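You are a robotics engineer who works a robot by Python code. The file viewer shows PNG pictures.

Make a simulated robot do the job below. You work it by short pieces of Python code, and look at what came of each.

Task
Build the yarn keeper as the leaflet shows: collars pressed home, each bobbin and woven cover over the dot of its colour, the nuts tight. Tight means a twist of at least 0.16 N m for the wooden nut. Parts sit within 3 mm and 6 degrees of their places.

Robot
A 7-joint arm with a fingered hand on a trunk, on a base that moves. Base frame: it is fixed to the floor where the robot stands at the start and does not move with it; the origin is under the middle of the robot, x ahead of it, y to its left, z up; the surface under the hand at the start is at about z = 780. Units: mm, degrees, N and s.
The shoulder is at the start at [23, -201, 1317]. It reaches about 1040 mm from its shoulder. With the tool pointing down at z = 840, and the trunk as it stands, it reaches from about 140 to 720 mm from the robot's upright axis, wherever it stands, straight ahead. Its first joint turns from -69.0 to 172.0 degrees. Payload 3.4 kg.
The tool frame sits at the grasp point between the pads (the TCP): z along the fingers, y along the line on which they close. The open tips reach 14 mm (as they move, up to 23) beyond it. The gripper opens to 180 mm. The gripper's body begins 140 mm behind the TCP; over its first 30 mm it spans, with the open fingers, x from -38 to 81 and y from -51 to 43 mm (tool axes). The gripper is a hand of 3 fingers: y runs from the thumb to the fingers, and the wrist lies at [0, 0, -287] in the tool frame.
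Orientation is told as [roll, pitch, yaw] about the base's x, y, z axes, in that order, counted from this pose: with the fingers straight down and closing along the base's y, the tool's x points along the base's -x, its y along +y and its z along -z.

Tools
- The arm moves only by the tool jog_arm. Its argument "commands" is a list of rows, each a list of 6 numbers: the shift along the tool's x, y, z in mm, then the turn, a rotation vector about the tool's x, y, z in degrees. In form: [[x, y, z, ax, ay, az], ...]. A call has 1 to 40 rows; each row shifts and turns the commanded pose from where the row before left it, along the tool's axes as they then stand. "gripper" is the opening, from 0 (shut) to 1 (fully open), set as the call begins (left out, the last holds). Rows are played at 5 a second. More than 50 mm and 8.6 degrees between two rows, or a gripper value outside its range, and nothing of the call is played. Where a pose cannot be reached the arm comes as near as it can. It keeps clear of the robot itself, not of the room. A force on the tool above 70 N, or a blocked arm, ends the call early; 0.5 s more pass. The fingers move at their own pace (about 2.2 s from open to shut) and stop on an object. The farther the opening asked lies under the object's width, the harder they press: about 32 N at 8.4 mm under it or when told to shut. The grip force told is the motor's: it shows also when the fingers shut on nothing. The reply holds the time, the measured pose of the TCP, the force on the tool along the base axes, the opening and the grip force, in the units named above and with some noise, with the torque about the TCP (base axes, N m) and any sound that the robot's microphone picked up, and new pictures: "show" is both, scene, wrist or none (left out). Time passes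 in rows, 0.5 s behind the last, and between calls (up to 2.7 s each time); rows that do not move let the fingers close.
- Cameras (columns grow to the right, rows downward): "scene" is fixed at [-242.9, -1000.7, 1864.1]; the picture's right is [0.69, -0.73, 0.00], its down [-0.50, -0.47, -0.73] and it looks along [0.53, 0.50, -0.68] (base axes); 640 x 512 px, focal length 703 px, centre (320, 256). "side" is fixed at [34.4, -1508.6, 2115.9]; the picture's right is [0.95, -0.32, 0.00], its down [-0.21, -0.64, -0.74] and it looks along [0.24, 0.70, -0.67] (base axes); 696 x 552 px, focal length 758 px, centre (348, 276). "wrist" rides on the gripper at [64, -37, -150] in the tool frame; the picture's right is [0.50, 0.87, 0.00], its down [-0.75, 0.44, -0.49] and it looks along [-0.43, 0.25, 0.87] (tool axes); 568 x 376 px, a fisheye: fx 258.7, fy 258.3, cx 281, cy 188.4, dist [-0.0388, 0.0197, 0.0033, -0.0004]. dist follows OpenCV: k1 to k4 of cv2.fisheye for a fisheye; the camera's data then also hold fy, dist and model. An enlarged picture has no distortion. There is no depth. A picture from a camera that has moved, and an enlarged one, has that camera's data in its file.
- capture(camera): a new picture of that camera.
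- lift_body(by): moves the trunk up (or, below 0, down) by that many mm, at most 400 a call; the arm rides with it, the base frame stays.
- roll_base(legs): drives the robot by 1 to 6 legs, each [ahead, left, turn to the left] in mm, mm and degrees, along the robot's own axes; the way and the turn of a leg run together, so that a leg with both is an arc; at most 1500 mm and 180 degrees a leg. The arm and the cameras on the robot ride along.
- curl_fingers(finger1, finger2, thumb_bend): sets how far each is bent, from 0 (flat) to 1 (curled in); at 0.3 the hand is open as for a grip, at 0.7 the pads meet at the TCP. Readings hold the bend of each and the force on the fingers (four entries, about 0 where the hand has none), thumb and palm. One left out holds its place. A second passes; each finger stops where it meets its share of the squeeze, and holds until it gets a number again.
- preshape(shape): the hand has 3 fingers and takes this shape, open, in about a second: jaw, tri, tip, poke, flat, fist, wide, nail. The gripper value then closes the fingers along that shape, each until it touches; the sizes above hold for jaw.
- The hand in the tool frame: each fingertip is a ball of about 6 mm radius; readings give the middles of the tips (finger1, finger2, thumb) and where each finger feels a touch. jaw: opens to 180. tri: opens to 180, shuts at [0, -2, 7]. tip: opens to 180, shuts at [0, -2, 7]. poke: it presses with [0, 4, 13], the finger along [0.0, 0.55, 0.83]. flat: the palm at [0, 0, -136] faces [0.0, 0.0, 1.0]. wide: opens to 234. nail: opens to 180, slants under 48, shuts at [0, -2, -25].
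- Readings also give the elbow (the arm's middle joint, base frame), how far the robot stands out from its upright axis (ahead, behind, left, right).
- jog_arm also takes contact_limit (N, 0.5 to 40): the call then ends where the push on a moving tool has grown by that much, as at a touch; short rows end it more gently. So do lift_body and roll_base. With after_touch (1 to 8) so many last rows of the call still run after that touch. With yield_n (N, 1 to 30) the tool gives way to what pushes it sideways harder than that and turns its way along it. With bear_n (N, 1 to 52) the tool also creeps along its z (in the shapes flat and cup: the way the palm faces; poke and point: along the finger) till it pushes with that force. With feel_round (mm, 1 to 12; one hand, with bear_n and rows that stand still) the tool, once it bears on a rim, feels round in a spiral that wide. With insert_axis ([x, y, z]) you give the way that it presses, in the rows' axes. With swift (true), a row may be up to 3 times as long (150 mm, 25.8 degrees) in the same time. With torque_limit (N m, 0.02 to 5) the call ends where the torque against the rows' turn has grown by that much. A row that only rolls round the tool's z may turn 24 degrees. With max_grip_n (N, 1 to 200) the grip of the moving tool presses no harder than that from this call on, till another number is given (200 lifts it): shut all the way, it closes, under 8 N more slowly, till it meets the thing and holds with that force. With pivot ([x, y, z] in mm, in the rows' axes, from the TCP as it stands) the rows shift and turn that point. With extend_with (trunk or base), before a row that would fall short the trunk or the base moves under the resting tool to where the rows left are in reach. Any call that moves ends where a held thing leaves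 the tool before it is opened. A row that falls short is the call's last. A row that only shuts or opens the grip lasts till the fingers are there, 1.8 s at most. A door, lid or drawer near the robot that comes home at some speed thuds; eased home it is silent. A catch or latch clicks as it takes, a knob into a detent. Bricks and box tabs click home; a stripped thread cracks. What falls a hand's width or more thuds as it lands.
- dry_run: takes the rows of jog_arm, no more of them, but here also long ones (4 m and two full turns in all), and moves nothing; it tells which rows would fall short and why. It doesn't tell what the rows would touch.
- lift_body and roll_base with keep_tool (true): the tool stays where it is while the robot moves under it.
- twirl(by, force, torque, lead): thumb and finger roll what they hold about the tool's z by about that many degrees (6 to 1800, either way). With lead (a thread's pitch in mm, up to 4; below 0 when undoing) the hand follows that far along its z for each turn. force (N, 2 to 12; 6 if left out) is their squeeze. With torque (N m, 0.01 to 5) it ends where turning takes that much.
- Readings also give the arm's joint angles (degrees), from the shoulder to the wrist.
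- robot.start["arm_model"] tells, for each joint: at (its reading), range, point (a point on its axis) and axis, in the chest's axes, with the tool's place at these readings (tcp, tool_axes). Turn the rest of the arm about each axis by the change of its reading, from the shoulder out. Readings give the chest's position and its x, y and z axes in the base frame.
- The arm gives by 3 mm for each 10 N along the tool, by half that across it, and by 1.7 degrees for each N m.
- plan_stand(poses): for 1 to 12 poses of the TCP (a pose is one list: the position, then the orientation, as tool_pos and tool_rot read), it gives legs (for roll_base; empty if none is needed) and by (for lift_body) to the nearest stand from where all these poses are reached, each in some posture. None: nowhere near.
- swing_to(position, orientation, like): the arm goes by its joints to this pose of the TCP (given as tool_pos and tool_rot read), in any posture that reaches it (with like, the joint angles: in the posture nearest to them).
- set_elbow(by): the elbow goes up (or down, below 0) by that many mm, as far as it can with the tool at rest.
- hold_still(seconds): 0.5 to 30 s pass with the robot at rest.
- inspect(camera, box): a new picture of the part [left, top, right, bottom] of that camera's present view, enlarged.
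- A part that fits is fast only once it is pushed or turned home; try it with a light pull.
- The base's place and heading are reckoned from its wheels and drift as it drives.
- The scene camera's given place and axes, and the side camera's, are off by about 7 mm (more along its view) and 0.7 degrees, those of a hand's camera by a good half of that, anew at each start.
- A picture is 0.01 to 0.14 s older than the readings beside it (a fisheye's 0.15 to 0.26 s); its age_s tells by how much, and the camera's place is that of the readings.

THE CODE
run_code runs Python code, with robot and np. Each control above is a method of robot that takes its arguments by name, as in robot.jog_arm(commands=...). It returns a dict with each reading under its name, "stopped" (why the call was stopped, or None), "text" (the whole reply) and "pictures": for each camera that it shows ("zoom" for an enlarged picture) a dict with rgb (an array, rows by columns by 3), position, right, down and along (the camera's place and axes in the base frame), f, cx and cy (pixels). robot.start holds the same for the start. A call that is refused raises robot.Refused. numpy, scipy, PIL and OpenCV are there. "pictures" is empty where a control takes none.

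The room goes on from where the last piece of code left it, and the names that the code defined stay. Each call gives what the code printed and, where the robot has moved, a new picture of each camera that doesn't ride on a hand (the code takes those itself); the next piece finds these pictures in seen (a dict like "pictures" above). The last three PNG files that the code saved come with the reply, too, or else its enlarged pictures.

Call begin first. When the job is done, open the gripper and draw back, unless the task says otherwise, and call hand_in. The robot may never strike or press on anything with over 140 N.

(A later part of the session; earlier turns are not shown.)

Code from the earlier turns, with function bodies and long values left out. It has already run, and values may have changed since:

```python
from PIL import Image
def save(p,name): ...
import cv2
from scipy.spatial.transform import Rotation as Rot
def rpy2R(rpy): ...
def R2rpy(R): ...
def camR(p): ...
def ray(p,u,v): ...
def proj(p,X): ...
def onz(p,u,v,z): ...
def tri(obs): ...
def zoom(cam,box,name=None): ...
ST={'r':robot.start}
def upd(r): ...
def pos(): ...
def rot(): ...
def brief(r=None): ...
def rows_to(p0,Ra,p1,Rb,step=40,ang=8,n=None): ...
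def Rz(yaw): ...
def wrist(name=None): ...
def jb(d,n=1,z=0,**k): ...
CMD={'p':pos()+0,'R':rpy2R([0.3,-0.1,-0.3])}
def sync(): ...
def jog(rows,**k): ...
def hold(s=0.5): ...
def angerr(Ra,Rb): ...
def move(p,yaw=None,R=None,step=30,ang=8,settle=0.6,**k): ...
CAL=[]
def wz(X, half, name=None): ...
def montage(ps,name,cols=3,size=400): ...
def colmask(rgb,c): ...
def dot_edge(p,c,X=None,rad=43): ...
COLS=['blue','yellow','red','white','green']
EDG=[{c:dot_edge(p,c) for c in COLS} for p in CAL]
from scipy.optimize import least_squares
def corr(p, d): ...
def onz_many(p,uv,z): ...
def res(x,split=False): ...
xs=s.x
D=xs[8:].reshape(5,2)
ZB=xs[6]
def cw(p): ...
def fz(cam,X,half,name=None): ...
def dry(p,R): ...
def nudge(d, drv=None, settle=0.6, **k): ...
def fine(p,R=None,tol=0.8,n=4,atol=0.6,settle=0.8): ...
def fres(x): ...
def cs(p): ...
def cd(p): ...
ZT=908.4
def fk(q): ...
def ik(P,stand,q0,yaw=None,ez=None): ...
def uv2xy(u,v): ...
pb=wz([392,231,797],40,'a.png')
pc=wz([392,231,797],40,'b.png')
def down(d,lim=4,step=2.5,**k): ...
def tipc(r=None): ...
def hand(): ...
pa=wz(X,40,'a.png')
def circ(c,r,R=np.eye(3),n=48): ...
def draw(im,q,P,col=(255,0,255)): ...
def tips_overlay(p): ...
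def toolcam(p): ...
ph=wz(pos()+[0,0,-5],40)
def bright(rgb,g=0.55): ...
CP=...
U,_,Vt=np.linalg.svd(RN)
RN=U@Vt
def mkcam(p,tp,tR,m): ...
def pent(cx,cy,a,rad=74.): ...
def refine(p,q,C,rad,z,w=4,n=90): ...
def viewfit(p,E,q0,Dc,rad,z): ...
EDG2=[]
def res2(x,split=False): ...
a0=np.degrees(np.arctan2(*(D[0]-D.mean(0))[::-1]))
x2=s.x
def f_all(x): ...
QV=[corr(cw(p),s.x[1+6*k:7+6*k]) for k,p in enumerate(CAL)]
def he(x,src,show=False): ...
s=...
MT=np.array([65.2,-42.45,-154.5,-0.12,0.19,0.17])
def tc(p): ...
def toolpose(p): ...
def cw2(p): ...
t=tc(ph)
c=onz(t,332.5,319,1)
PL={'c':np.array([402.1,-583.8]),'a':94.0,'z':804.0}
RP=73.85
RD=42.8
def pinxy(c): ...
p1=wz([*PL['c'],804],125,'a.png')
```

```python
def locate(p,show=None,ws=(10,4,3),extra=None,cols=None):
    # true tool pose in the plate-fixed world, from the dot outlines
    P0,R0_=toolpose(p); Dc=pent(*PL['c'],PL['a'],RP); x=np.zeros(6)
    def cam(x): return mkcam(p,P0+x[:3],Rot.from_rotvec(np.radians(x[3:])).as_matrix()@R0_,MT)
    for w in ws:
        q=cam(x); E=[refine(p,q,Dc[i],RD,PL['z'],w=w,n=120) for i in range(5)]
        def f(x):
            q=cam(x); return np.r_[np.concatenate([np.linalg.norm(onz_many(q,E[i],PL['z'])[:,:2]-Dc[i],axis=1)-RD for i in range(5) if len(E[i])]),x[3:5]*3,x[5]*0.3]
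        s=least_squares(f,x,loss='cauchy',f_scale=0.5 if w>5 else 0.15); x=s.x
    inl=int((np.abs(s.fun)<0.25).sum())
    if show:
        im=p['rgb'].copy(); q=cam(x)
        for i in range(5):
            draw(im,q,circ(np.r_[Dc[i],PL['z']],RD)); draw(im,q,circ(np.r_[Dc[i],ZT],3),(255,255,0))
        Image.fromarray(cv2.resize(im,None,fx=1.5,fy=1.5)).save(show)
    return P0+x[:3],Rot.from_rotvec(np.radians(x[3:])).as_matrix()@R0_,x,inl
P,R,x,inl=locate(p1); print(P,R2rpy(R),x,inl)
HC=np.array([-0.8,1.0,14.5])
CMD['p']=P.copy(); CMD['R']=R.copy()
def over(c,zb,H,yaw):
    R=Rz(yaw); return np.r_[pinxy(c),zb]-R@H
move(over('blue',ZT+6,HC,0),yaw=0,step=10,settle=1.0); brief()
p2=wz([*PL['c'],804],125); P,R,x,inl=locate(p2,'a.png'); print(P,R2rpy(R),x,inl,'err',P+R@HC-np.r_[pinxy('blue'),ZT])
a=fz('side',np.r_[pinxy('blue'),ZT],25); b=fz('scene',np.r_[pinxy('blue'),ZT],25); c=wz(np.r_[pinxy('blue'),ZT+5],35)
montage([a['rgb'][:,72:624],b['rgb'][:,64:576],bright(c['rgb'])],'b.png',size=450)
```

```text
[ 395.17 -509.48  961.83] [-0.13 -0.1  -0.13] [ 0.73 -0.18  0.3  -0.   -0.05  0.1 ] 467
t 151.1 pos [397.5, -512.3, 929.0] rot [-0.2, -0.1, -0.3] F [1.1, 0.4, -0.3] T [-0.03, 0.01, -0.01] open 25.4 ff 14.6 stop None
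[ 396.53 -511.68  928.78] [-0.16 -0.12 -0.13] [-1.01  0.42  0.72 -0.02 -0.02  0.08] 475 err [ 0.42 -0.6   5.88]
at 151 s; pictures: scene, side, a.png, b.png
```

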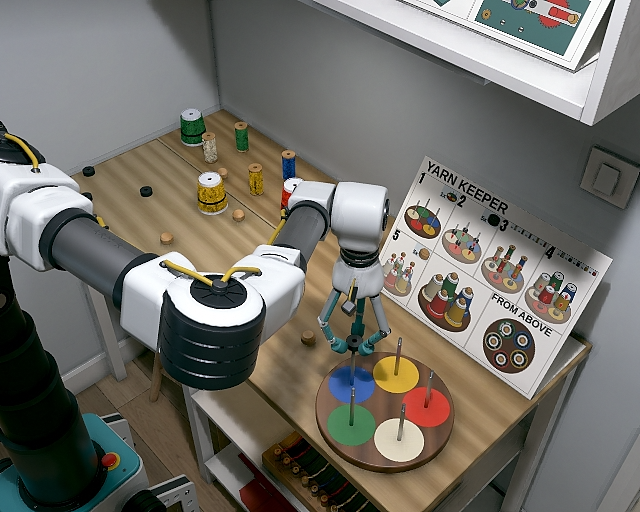

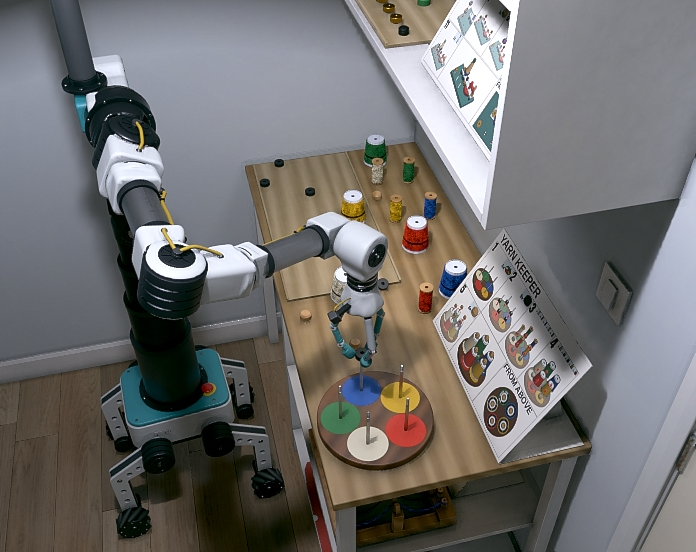

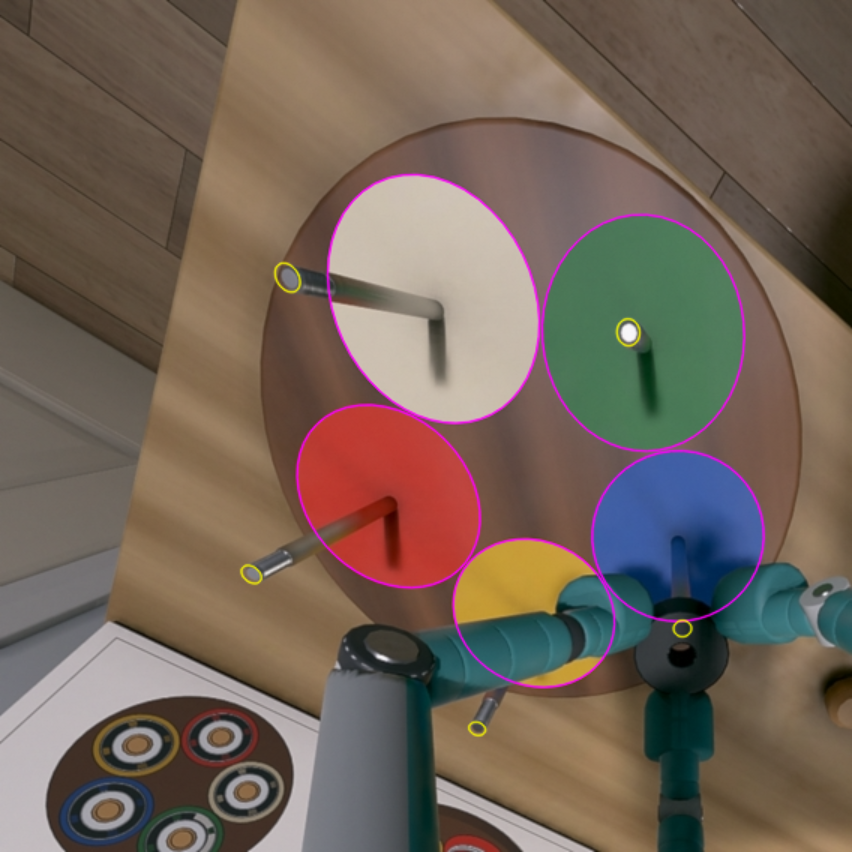

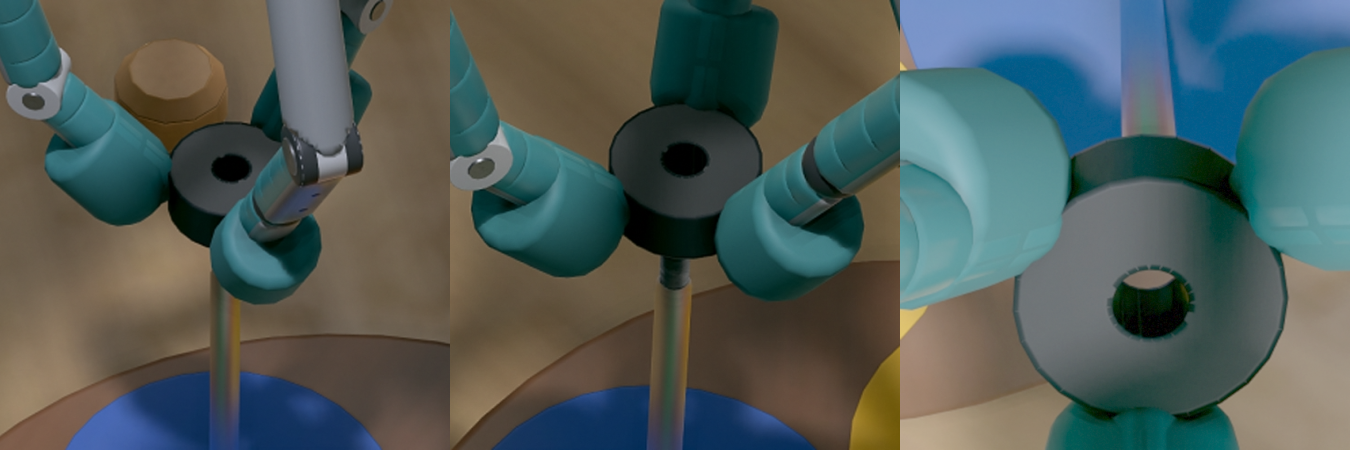

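```python
def jog(rows,**k):
    rows=[[float(x) for x in row] for row in rows]
    r=upd(robot.jog_arm(commands=rows,**k))
    p0=CMD['p'].copy()
    if any(a in k for a in ('bear_n','yield_n')): sync(); return r
    for row in rows:
        CMD['p']=CMD['p']+CMD['R']@np.array(row[:3]); CMD['R']=CMD['R']@Rot.from_rotvec(np.radians(row[3:])).as_matrix()
    if r['stopped']:
        d=CMD['p']-p0; straight=all(np.allclose(row[3:],0) for row in rows) and np.linalg.norm(d)>1e-6 and 'row\'s line' in r['stopped']
        if straight:
            d/=np.linalg.norm(d); CMD['p']=p0+d*((pos()-p0)@d)
        else: sync()
    return r
def mf(s=0.6):
    r=hold(s); return np.array(r['mean force'])
CMD['p']=P.copy(); CMD['R']=R.copy()
move(over('blue',ZT+3,HC,0),yaw=0,step=3,settle=0.5); F0=mf(); print(F0)
r=down(17,lim=5,step=1.0); brief(); print(mf()-F0,CMD['p']); hand()
c=wz(np.r_[pinxy('blue'),ZT],35); Image.fromarray(bright(c['rgb'])).save('a.png')
```

```text
[ 0.12 -0.12 -0.17]
t 156.8 pos [395.3, -511.0, 908.9] rot [-0.1, 0.0, 0.4] F [-0.5, -0.3, -0.1] T [0.03, 0.01, -0.01] open 25.0 ff 15.0 stop None
[-0.26  0.49  0.01] [ 396.15 -511.13  908.9 ]
tips [[14.1, 9.3, 6.7], [-17.5, 10.1, 6.6], [-0.1, -15.2, 5.8]] centre [-1.89  2.2 ] 17.4942592081341 [6.7 6.6 5.8] forces [11.7, 15.4, 0.0] [0.1, 12.5, 0.0] touch [[12.1, 9.2, 6.5], [-13.7, 7.8, 6.9], [-0.3, -12.0, 6.2]] open 25.0 ff 14.7
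at 157 s; pictures: scene, side, a.png
```

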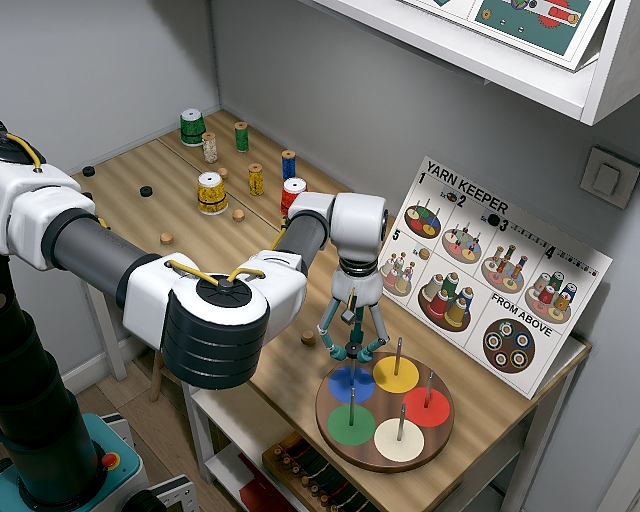

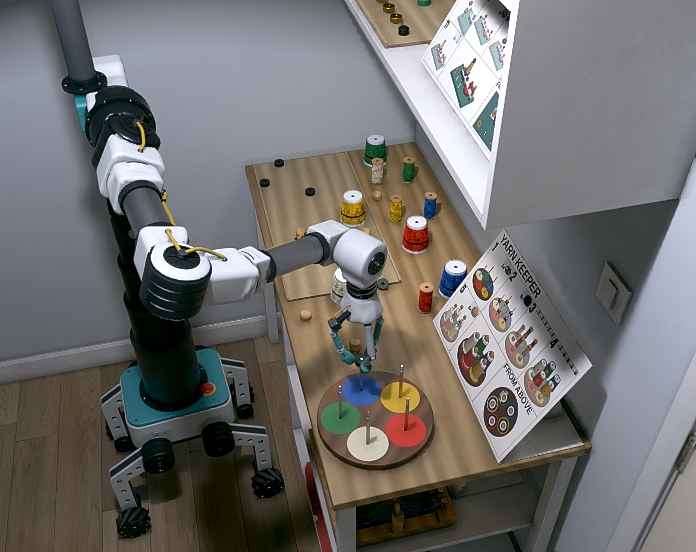

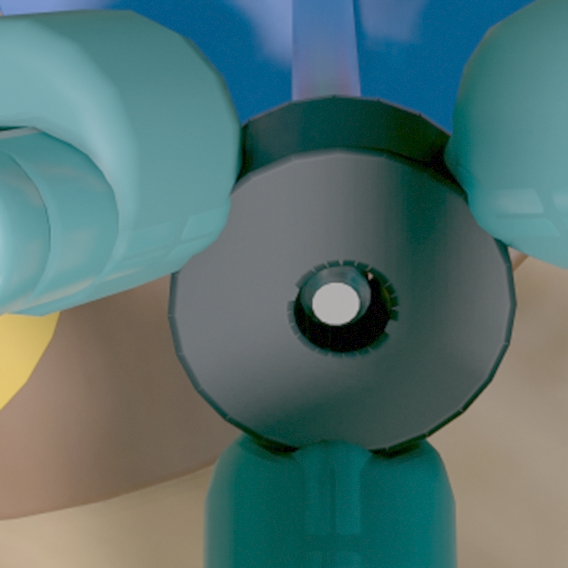

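```python
nudge([0.25,-0.4,0],settle=0.3)
for d in (6,10,20,20,20):
    r=down(d,lim=8,step=2); print(d,CMD['p'],mf()-F0,r['stopped'],ST['r']['finger forces'],ST['r']['opening'])
    if r['stopped']: break
hand()
c=wz(pos(),60); a=fz('scene',pos(),40)
montage([bright(c['rgb']),a['rgb'][:,64:576]],'a.png',cols=2,size=500)
```

```text
Traceback (most recent call last):
  File "code32", line 2, in <module>
    nudge([0.25,-0.4,0],settle=0.3)
    ~~~~~^^^^^^^^^^^^^^^^^^^^^^^^^^
  File "code13", line 6, in nudge
    if settle and not r['stopped']: hold(settle)
                                    ~~~~^^^^^^^^
  File "code8", line 12, in hold
    def hold(s=0.5): return upd(robot.hold_still(seconds=s))
                                ~~~~~~~~~~~~~~~~^^^^^^^^^^^
Refused: 0.3 is not a number from 0.5 to 30
at 158 s; pictures: scene, side
```

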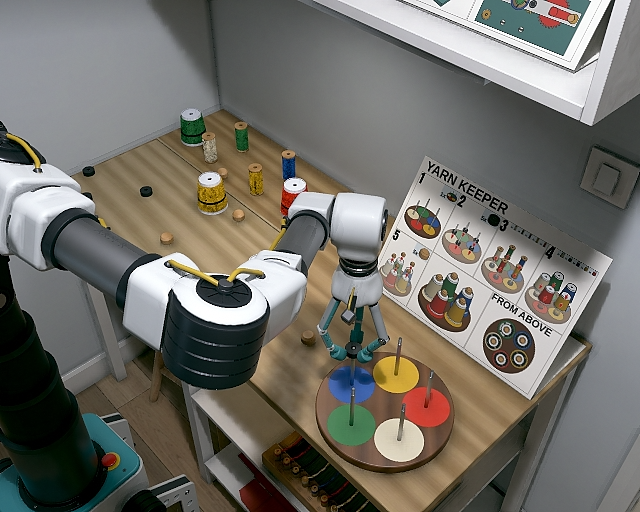

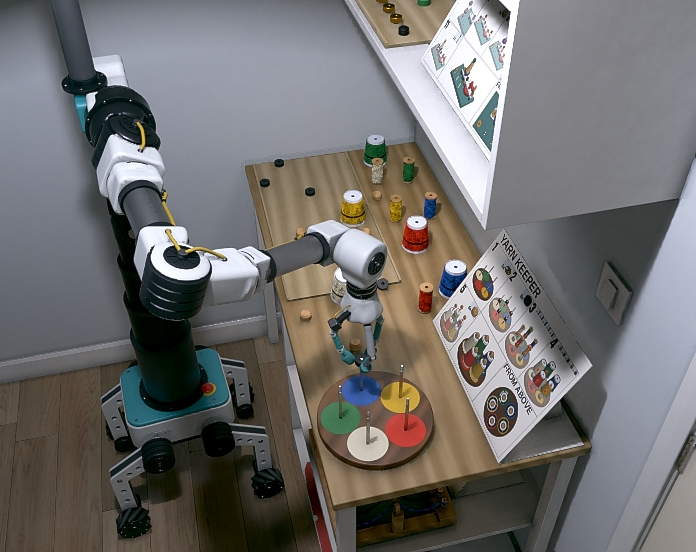

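```python
def hold(s=0.5): return upd(robot.hold_still(seconds=max(0.5,s)))
for d in (6,10,20,20,20):
    r=down(d,lim=8,step=2); print(d,CMD['p'],mf()-F0,r['stopped'],ST['r']['finger forces'],ST['r']['opening'])
    if r['stopped']: break
hand()
c=wz(pos(),60); a=fz('scene',pos(),40)
montage([bright(c['rgb']),a['rgb'][:,64:576]],'a.png',cols=2,size=500)
```

```text
6 [ 396.4  -511.53  902.9 ] [ 0.05 -0.43  4.31] None [12.1, 15.7, 0.0, 0.1, 12.4, 0.1] 24.9
10 [ 396.4  -511.53  905.7 ] [-1.37  0.58  3.64] stopped in row 5: the force on the tool changed by as much as was asked; the commanded pose now lies on the row's line, as far along as the tool got [13.0, 16.0, 0.0, 0.0, 12.5, 0.0] 25.2
tips [[14.1, 9.3, 6.7], [-16.9, 10.7, 5.6], [-0.1, -15.0, 6.5]] centre [-1.75  2.26] 17.341450121993102 [6.7 5.6 6.5] forces [13.0, 16.0, 0.0] [0.0, 12.5, 0.0] touch [[11.6, 8.0, 7.0], [-14.4, 8.1, 6.2], [0.3, -11.8, 6.0]] open 25.2 ff 14.6
at 162 s; pictures: scene, side, a.png
```

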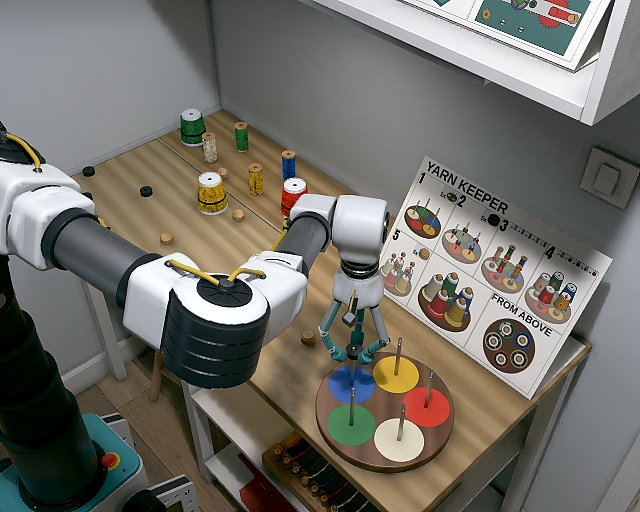

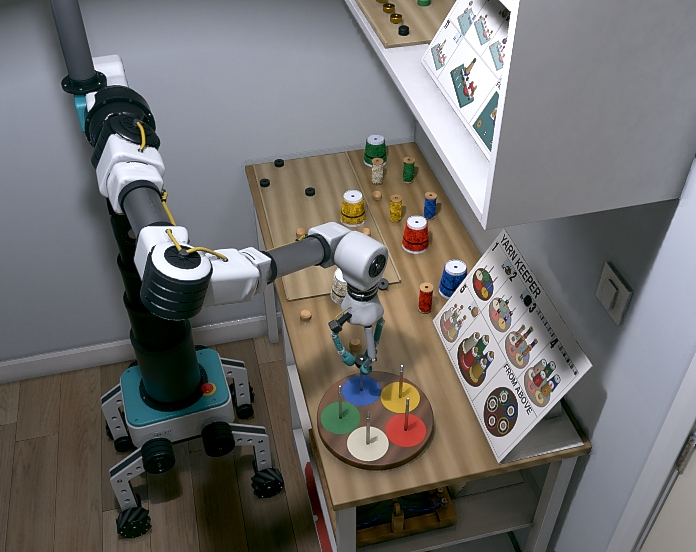

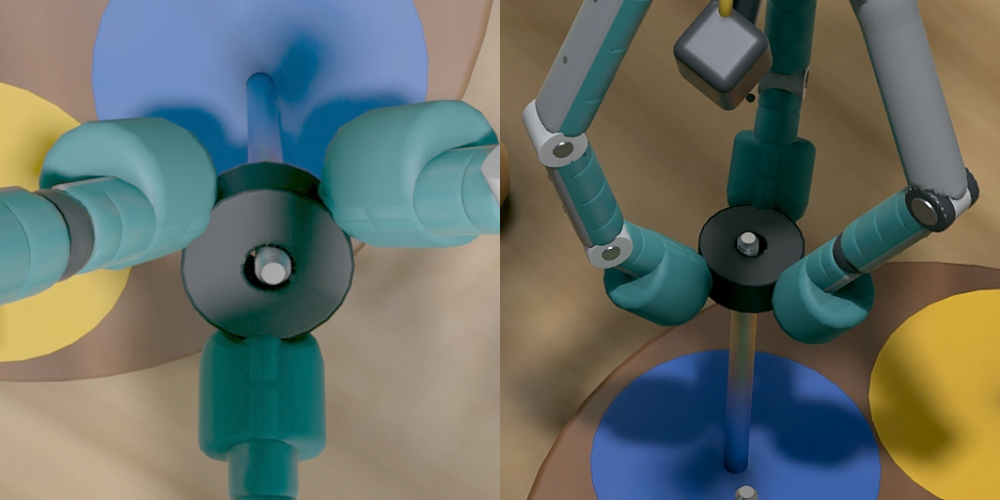

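```python
nudge([0,0,2.5]); print(mf()-F0)
c1=wz(pos()+[0,0,-3],25)
nudge([-0.25,0.4,0]); 
c2=wz(pos()+[0,0,-3],25)
r=down(6,lim=8,step=0.7); print(CMD['p'],mf()-F0,r['stopped'])
c3=wz(pos()+[0,0,-3],25)
montage([bright(c['rgb']) for c in (c1,c2,c3)],'a.png',size=450)
```

```text
[-0.38  0.01 -0.24]
[ 396.15 -511.13  905.6 ] [-1.81 -0.91  0.11] stopped in row 9: the force on the tool changed by as much as was asked; the commanded pose now lies on the row's line, as far along as the tool got
at 169 s; pictures: scene, side, a.png
```

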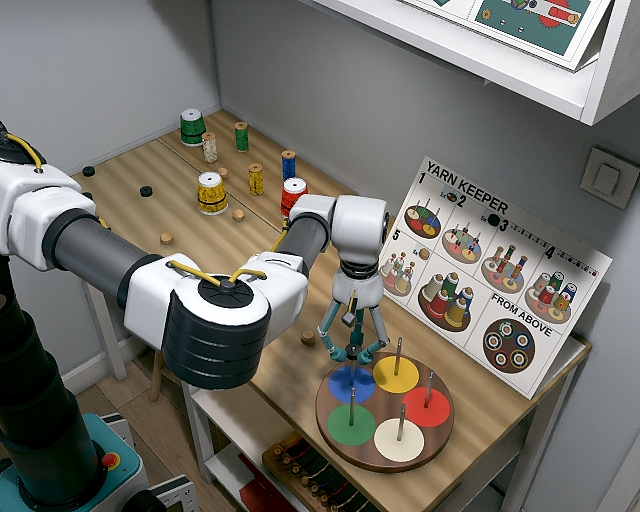

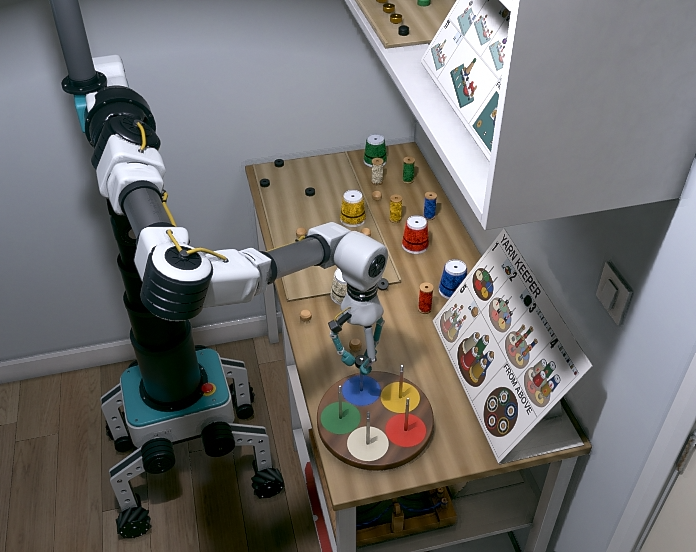

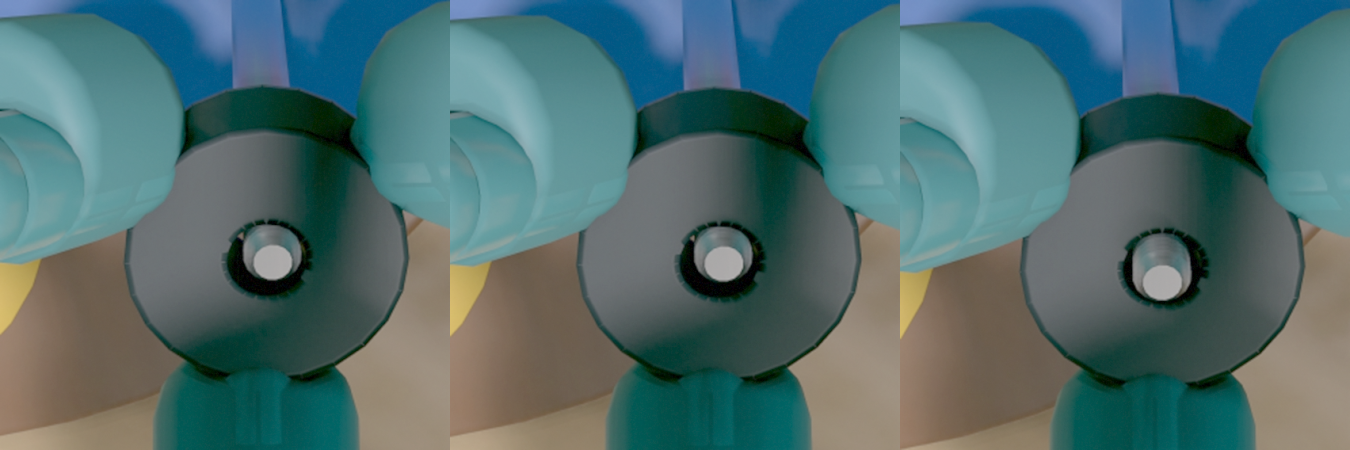

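```python
nudge([-0.9,-0.5,1.5]); print(mf()-F0)
c2=wz(pos()+[0,0,-3],25)
r=down(7,lim=8,step=0.7); print(CMD['p'],mf()-F0,r['stopped'])
c3=wz(pos()+[0,0,-3],25)
montage([bright(c['rgb']) for c in (c2,c3)],'a.png',cols=2,size=450)
```

```text
[-0.4   0.22  0.08]
[ 395.25 -511.63  900.1 ] [-2.24 -1.65  0.79] None
at 174 s; pictures: scene, side, a.png
```

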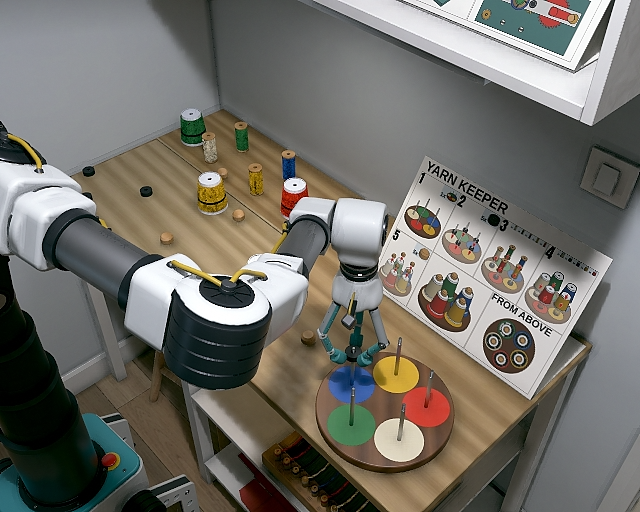

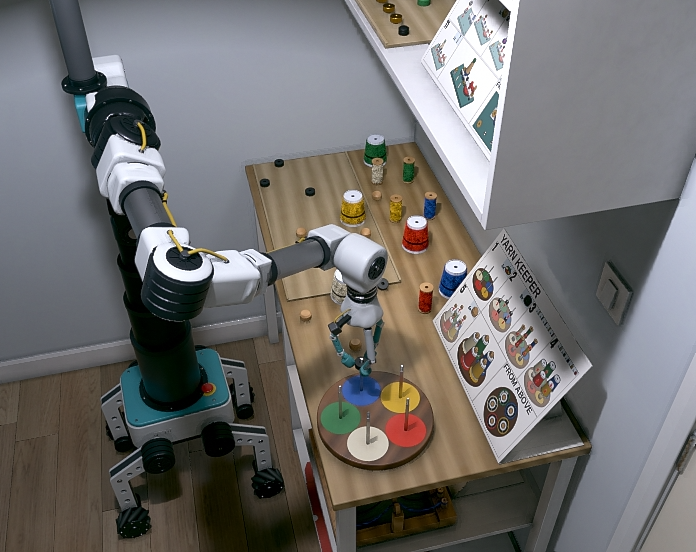

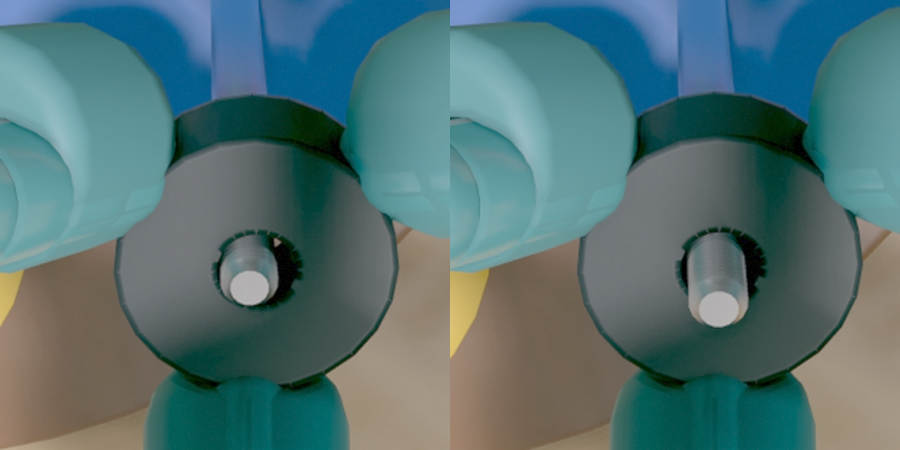

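```python
def relax(F,g=0.17,mx=0.8):
    d=np.array([F[0],F[1],0])*g
    if np.hypot(F[0],F[1])>0.9:
        d*=min(1,mx/np.linalg.norm(d)); nudge(d,settle=0)
relax([-2.24,-1.65])
for d in (8,12,15,15,15,10):
    r=down(d,lim=8,step=2); F=mf()-F0; print(d,CMD['p'],F,r['stopped'],ST['r']['opening'])
    if r['stopped']: break
    relax(F)
hand()
c=wz(pos(),60); a=fz('scene',pos(),40)
montage([bright(c['rgb']),a['rgb'][:,64:576]],'a.png',cols=2,size=500)
```

```text
8 [ 394.87 -511.91  892.1 ] [ 0.41 -0.78  0.45] None 25.7
12 [ 394.87 -511.91  880.1 ] [-0.08 -0.08 -0.17] None 25.6
15 [ 394.87 -511.91  865.1 ] [ 1.04 -1.44  0.83] None 25.7
15 [ 395.04 -512.16  850.1 ] [-0.08 -0.12  0.  ] None 25.6
15 [ 395.04 -512.16  835.1 ] [-0.23 -0.24  0.1 ] None 26.0
10 [ 395.04 -512.16  825.1 ] [-0.02  0.02  0.16] None 26.5
tips [[15.4, 10.2, 5.7], [-17.5, 10.2, 6.0], [0.4, -14.7, 6.4]] centre [-1.05  3.14] 17.900390688209452 [5.7 6.  6.4] forces [12.8, 16.0, 0.0] [0.1, 11.4, 0.0] touch [[10.8, 8.7, 5.7], [-13.4, 8.7, 5.8], [-0.3, -12.3, 6.1]] open 26.5 ff 15.3
at 191 s; pictures: scene, side, a.png
```

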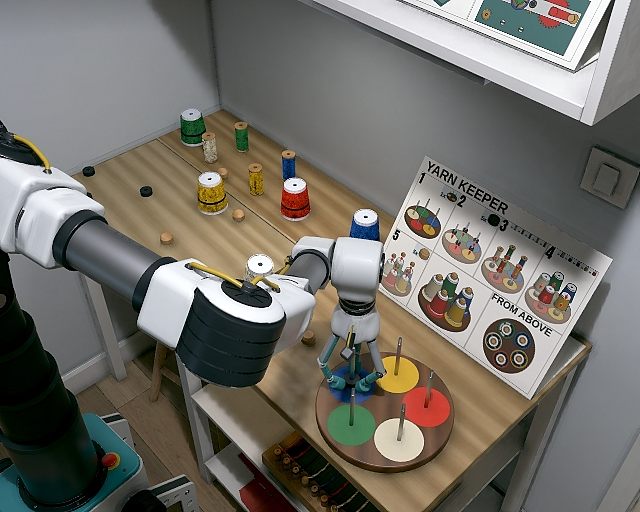

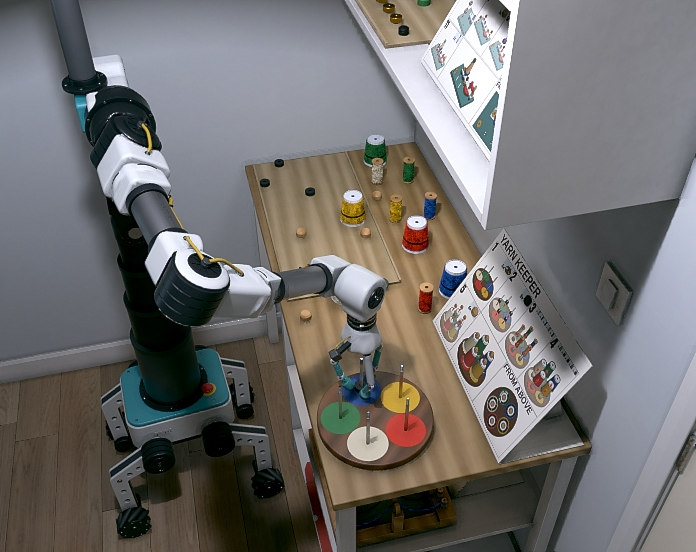

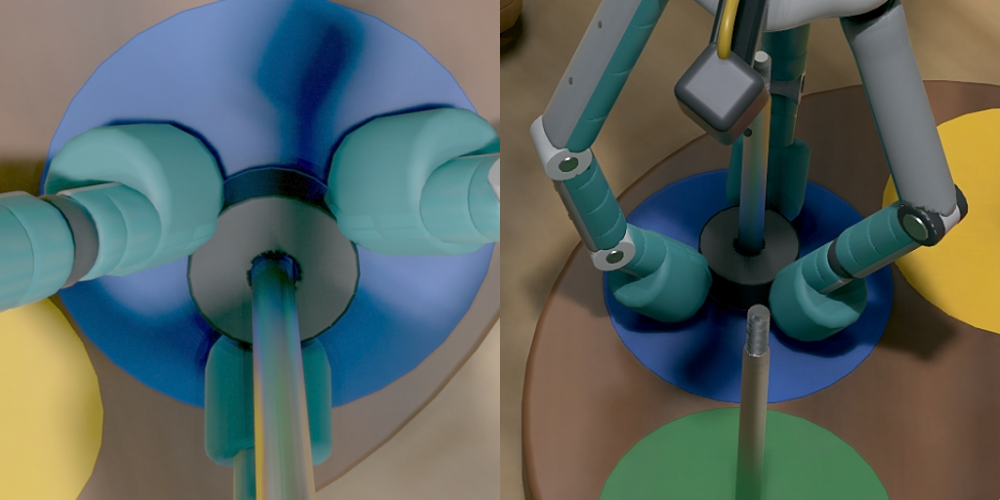

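```python
for i in range(16):
    r=nudge([0,0,-0.8],settle=0); F=mf()-F0; r2=ST['r']
    snd=[l for l in (r['text']+'\n'+r2['text']).split('\n') if 'sound' in l or 'click' in l or 'heard' in l]
    print(round(CMD['p'][2],1),r2['tool_pos'][2],F,np.array(r2['fingertips'])[:,2],r2['opening'],[t[2] if isinstance(t,list) else t for t in r2.get('touch',[])],snd)
    if F[2]>14: break
hand()
c=wz(pos(),40); a=fz('scene',pos()-[0,0,8],22)
montage([bright(c['rgb']),bright(a['rgb'][:,64:576])],'a.png',cols=2,size=560)
```

```text
824.3 823.1 [-0.49 -0.9   0.19] [5.7 6.  6.4] 25.9 [6.7, 6.1, 5.6] []
823.5 822.1 [-0.26 -0.55  0.27] [5.7 6.  6.4] 25.9 [6.0, 6.1, 5.9] []
822.7 820.6 [ 0.26  0.4  -0.12] [5.7 6.  6.4] 25.7 [6.2, 5.9, 5.8] []
821.9 820.1 [-0.09 -0.28  0.11] [5.7 6.  6.4] 25.7 [6.6, 6.4, 5.7] []
821.1 819.3 [-0.07  0.06 -0.05] [5.7 6.  6.4] 25.7 [6.4, 6.3, 6.5] []
820.3 818.9 [0.14 0.15 0.03] [6.1 6.  6.4] 25.7 [6.6, 5.7, 6.7] []
819.5 818.7 [-0.55  0.2   2.51] [6.1 6.  6.4] 25.7 [6.9, 7.0, 5.7] []
818.7 818.7 [-0.65  0.07  2.42] [6.1 6.  6.4] 25.9 [7.8, 6.7, 5.8] []
817.9 818.6 [-0.24 -0.63  5.94] [6.1 6.  6.4] 25.9 [6.7, 7.2, 6.7] []
817.1 818.5 [-0.13 -0.44  5.85] [6.1 6.  6.4] 26.4 [6.4, 6.8, 5.6] []
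816.3 818.5 [-1.61  0.36  8.02] [5.8 6.  6.4] 26.4 [7.8, 7.1, 6.3] []
815.5 818.4 [-1.95  0.45 10.22] [5.8 6.  6.4] 26.4 [8.7, 7.6, 6.4] []
814.7 818.4 [-0.87 -0.4   9.97] [5.8 6.  6.4] 26.8 [8.3, 7.4, 6.9] []
813.9 818.3 [-1.47 -0.32 12.37] [5.8 6.  6.4] 26.9 [7.4, 7.6, 7.3] []
813.1 818.3 [-1.04 -0.67 12.14] [5.8 6.  6.4] 26.9 [7.2, 7.3, 7.7] []
812.3 818.2 [-1.88 -0.73 14.29] [5.8 6.  6.4] 27.0 [8.2, 7.3, 8.4] []
tips [[15.0, 9.7, 5.8], [-17.5, 10.2, 6.0], [0.4, -14.7, 6.4]] centre [-1.36  2.92] 17.707540760615558 [5.8 6.  6.4] forces [17.6, 20.2, 0.0] [0.1, 16.4, 0.1] touch [[12.9, 8.3, 8.2], [-15.0, 9.3, 7.3], [0.4, -13.1, 8.4]] open 27.0 ff 14.5
at 214 s; pictures: scene, side, a.png
```

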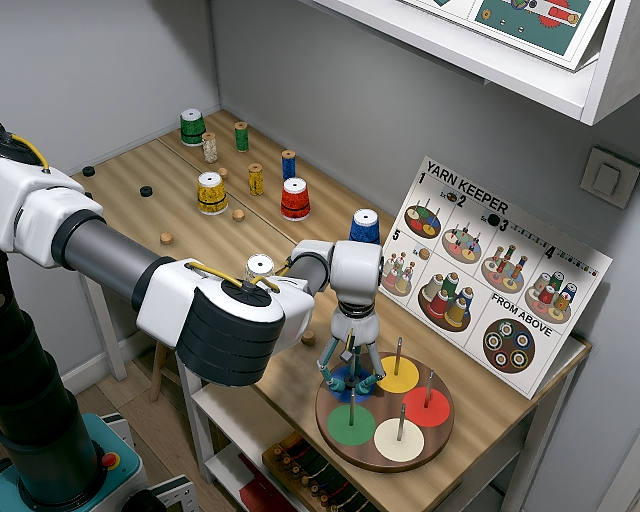

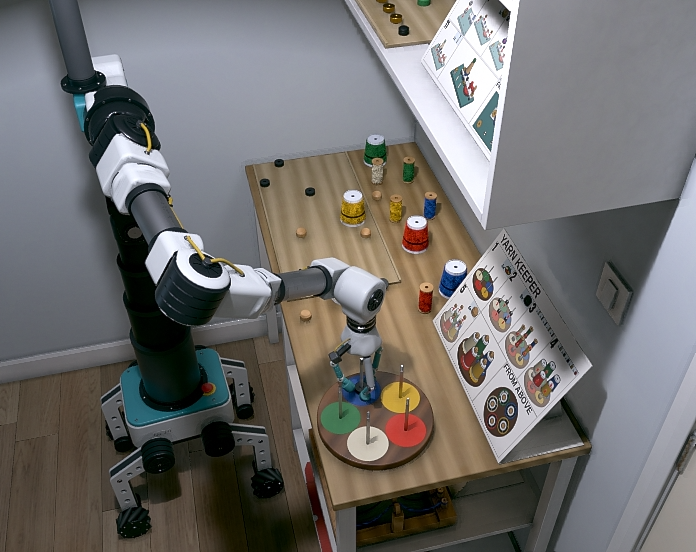

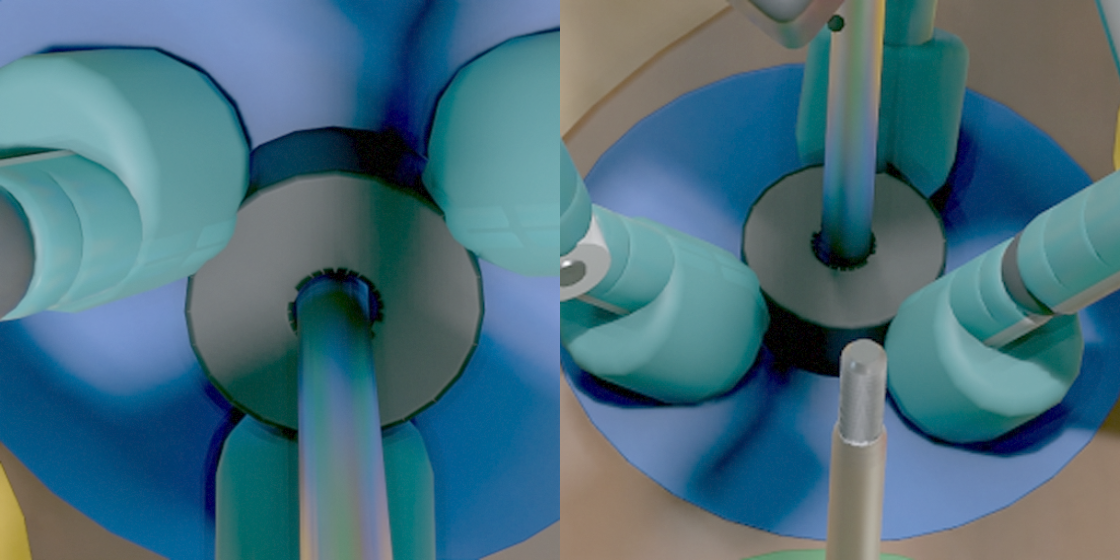

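```python
def snd(r): 
    return [l for l in r['text'].split('\n') if any(w in l for w in ('sound','click','heard','thud','crack'))]
nudge([0,0,8.3],settle=0.5); print(mf()-F0)
r=jog([[0]*6]*2,gripper=42/180); hold(0.5); hand()
r=jog([[0,0,-5,0,0,0]]*4); hold(0.5)
cA=wz(np.r_[pinxy('blue'),810],40); aA=fz('scene',np.r_[pinxy('blue'),810],22)
r=jog([[0]*6]*3,gripper=11/180); hold(0.5); hand(); brief(); F0=mf()
r=down(16,lim=3,step=0.8); brief(); hand()
for i in range(14):
    r=nudge([0,0,-1.2],settle=0); F=mf(0.5)-F0; r2=ST['r']
    print(round(CMD['p'][2],1),r2['tool_pos'][2],F,np.array(r2['fingertips'])[:,2],r2['opening'],r2.get('touch'),snd(r),snd(r2))
    if F[2]>28: break
c=wz(np.r_[pinxy('blue'),810],40); a=fz('scene',np.r_[pinxy('blue'),810],22)
montage([bright(cA['rgb']),bright(aA['rgb'][:,64:576]),bright(c['rgb']),bright(a['rgb'][:,64:576])],'a.png',cols=2,size=480)
```

```text
[-0.38  0.09 -0.01]
tips [[22.3, 14.3, 7.3], [-24.8, 13.4, 7.1], [-0.3, -26.7, 7.1]] centre [-0.99  0.41] 27.119747599536556 [7.3 7.1 7.1] forces [0.1, 0.0, 0.1] [0.0, 0.1, 0.1] touch None open 42.3 ff 0.1
tips [[10.7, 6.3, 7.9], [-10.1, 6.0, 7.2], [-0.9, -12.5, 7.1]] centre [ 0.39 -0.32] 12.249192539971979 [7.9 7.2 7.1] forces [0.0, 0.2, 0.0] [0.0, 0.1, 0.0] touch None open 11.9 ff 0.0
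t 222.6 pos [395.3, -512.4, 839.0] rot [0.1, 0.1, 0.2] F [0.7, -0.2, -0.3] T [-0.04, 0.01, 0.0] open 11.9 ff 0.0 stop None
t 226.7 pos [396.9, -510.9, 829.3] rot [0.2, 0.1, 0.2] F [-0.8, -0.6, 3.8] T [-0.01, -0.01, 0.02] open 11.7 ff 0.1 stop stopped in row 15: the force on the tool changed by as much as was asked; the commanded pose now lies on the row's line, as far along as the tool got
tips [[10.1, 5.0, 7.1], [-9.3, 6.4, 6.8], [-0.9, -12.5, 7.1]] centre [-0.07 -0.81] 11.71493418501701 [7.1 6.8 7.1] forces [1.2, 2.2, 0.0] [0.0, 0.0, 0.0] touch [[10.5, 5.0, 14.0], [-7.7, 3.9, 12.5], None] open 11.7 ff 0.1
828.1 829.4 [-0.61 -0.63  3.92] [7.2 8.  7.1] 11.7 [[10.2, 5.6, 14.2], [-9.0, 4.7, 13.6], None] [] []
826.9 829.1 [-0.97 -0.59  5.84] [7.2 8.  7.1] 12.6 [[10.0, 4.9, 13.9], [-10.4, 6.3, 13.3], None] [] []
825.7 830.0 [-0.44  0.26  9.46] [7.2 6.7 7.1] 11.7 [[9.6, 4.9, 14.2], [-9.9, 6.0, 13.9], None] [] []
824.5 829.8 [-0.52 -0.52  9.94] [7.2 6.6 7.1] 13.0 [[10.0, 5.1, 13.6], [-9.5, 5.2, 13.5], None] [] []
823.3 830.3 [-1.54  0.58 15.03] [7.2 6.7 7.1] 11.4 [[10.0, 5.1, 15.2], [-9.6, 6.1, 15.1], None] [] []
822.1 830.1 [-0.92 -0.43 16.23] [7.2 6.9 7.1] 12.2 [[10.5, 4.9, 14.0], [-9.7, 5.6, 13.9], None] [] []
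820.9 830.1 [-2.12  0.31 18.51] [7.  6.9 7.1] 11.8 [[10.4, 4.4, 14.1], [-9.7, 6.2, 14.1], None] [] []
819.7 829.8 [-1.15  0.15 19.69] [7.  6.9 7.1] 12.1 [[10.1, 5.4, 13.9], [-10.2, 5.8, 14.3], None] [] []
818.5 829.8 [-1.43 -0.87 22.37] [7.  6.9 7.1] 12.1 [[10.5, 5.1, 14.2], [-10.0, 6.5, 14.1], [-4.0, -13.1, 14.3]] [] []
817.3 830.0 [-1.82 -0.34 24.95] [7.  6.9 7.1] 10.9 [[11.6, 4.9, 14.0], [-10.0, 5.5, 14.2], [-4.0, -12.9, 13.7]] [] []
816.1 829.9 [-2.18 -1.2  28.59] [7.  6.9 7.1] 11.0 [[10.7, 4.8, 13.7], [-10.2, 6.0, 13.6], [-4.6, -13.1, 14.4]] [] []
at 239 s; pictures: scene, side, a.png
```

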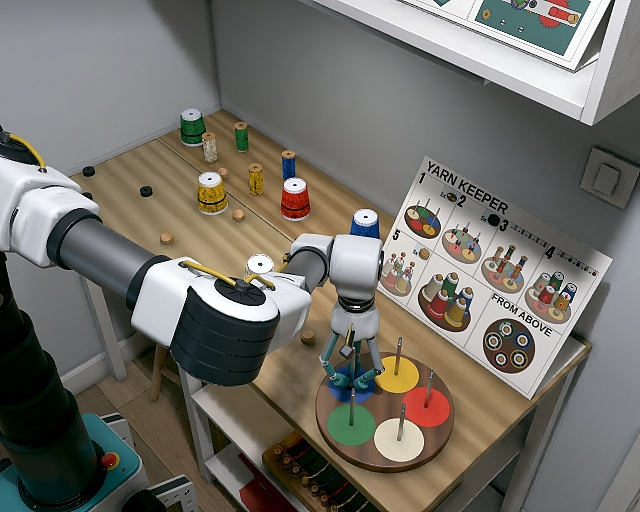

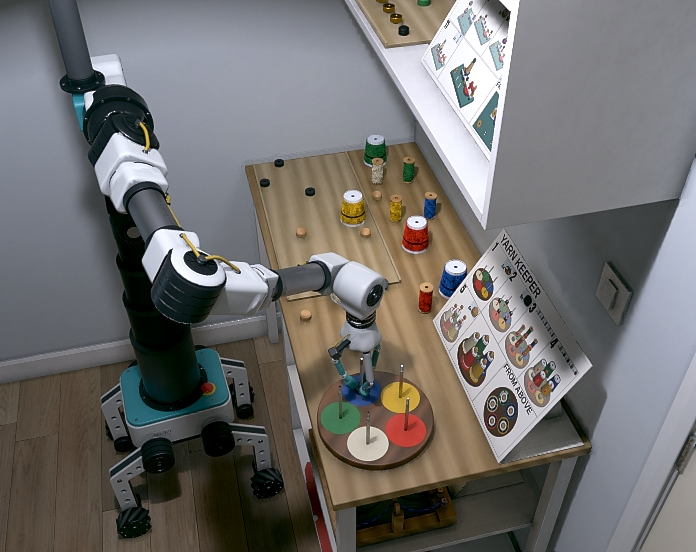

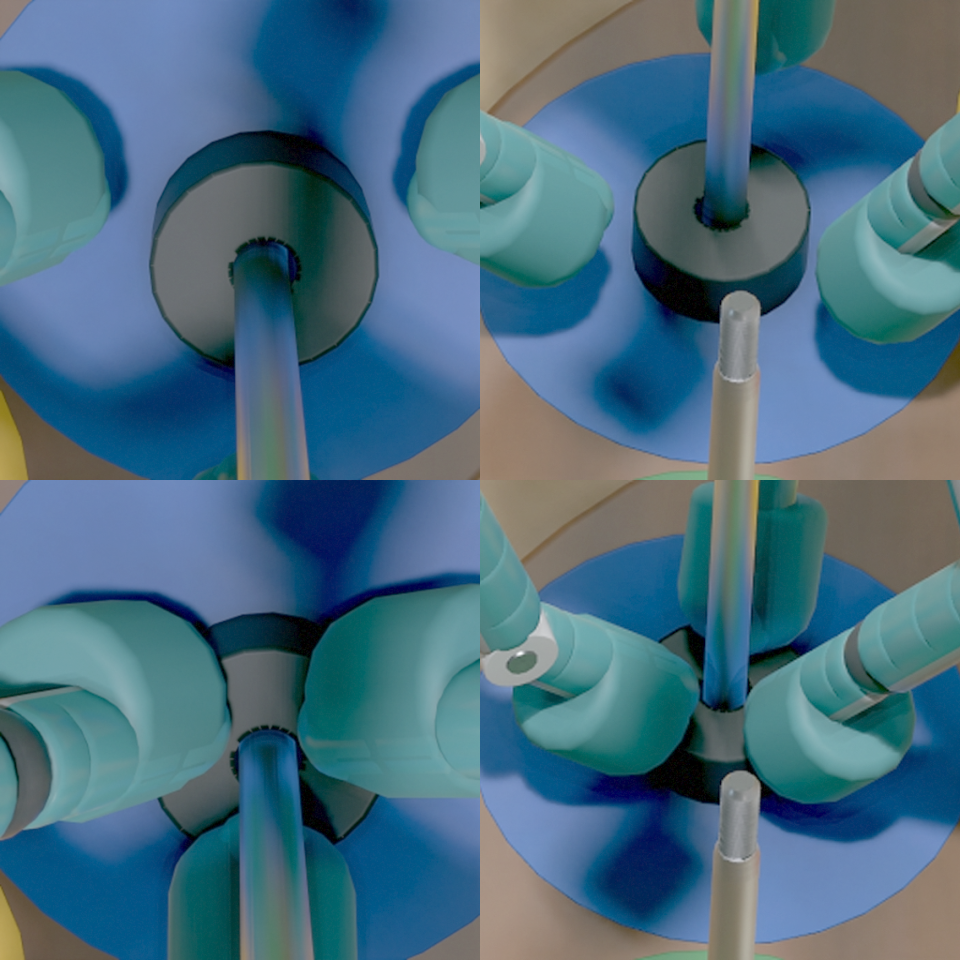

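```python
move([CMD['p'][0],CMD['p'][1],836],step=5,settle=0.5)
r=jog([[0]*6]*2,gripper=42/180); hold(0.5)
move([CMD['p'][0],CMD['p'][1],821],step=3,settle=0.5); F0=mf(); brief()
r=jog([[0]*6]*2,gripper=0,max_grip_n=12); hold(0.7); hand(); F1=mf(); print(F1-F0); relax(F1-F0)
for i in range(6):
    r=nudge([0,0,0.7],settle=0); F=mf(0.5)-F0; r2=ST['r']
    print(round(CMD['p'][2],1),r2['tool_pos'][2],F,snd(r))
    if F[2]<-3: break
a=fz('scene',np.r_[pinxy('blue'),810],22); Image.fromarray(bright(a['rgb'])).save('a.png')
```

```text
t 244.7 pos [395.5, -511.8, 822.7] rot [0.1, 0.0, 0.3] F [-0.1, 0.7, 0.1] T [-0.03, -0.02, 0.01] open 41.7 ff 0.0 stop None
tips [[14.7, 7.3, 7.0], [-17.7, 9.5, 6.4], [0.8, -16.6, 6.4]] centre [-2.    1.02] 17.84234102744409 [7.  6.4 6.4] forces [11.0, 11.6, 0.0] [0.0, 11.1, 0.0] touch [[11.2, 7.2, 7.2], [-15.0, 7.4, 6.4], [-1.0, -11.0, 5.8]] open 24.5 ff 12.1
[-0.98 -1.53 -0.21]
821.7 821.3 [-1.72 -0.46 -0.22] []
822.4 821.3 [-1.14 -0.09  0.08] []
823.1 821.3 [-1.38  0.19 -2.02] []
823.8 821.3 [-1.37  0.51 -2.61] []
824.5 823.6 [-0.3   0.89 -5.21] []
at 252 s; pictures: scene, side, a.png
```

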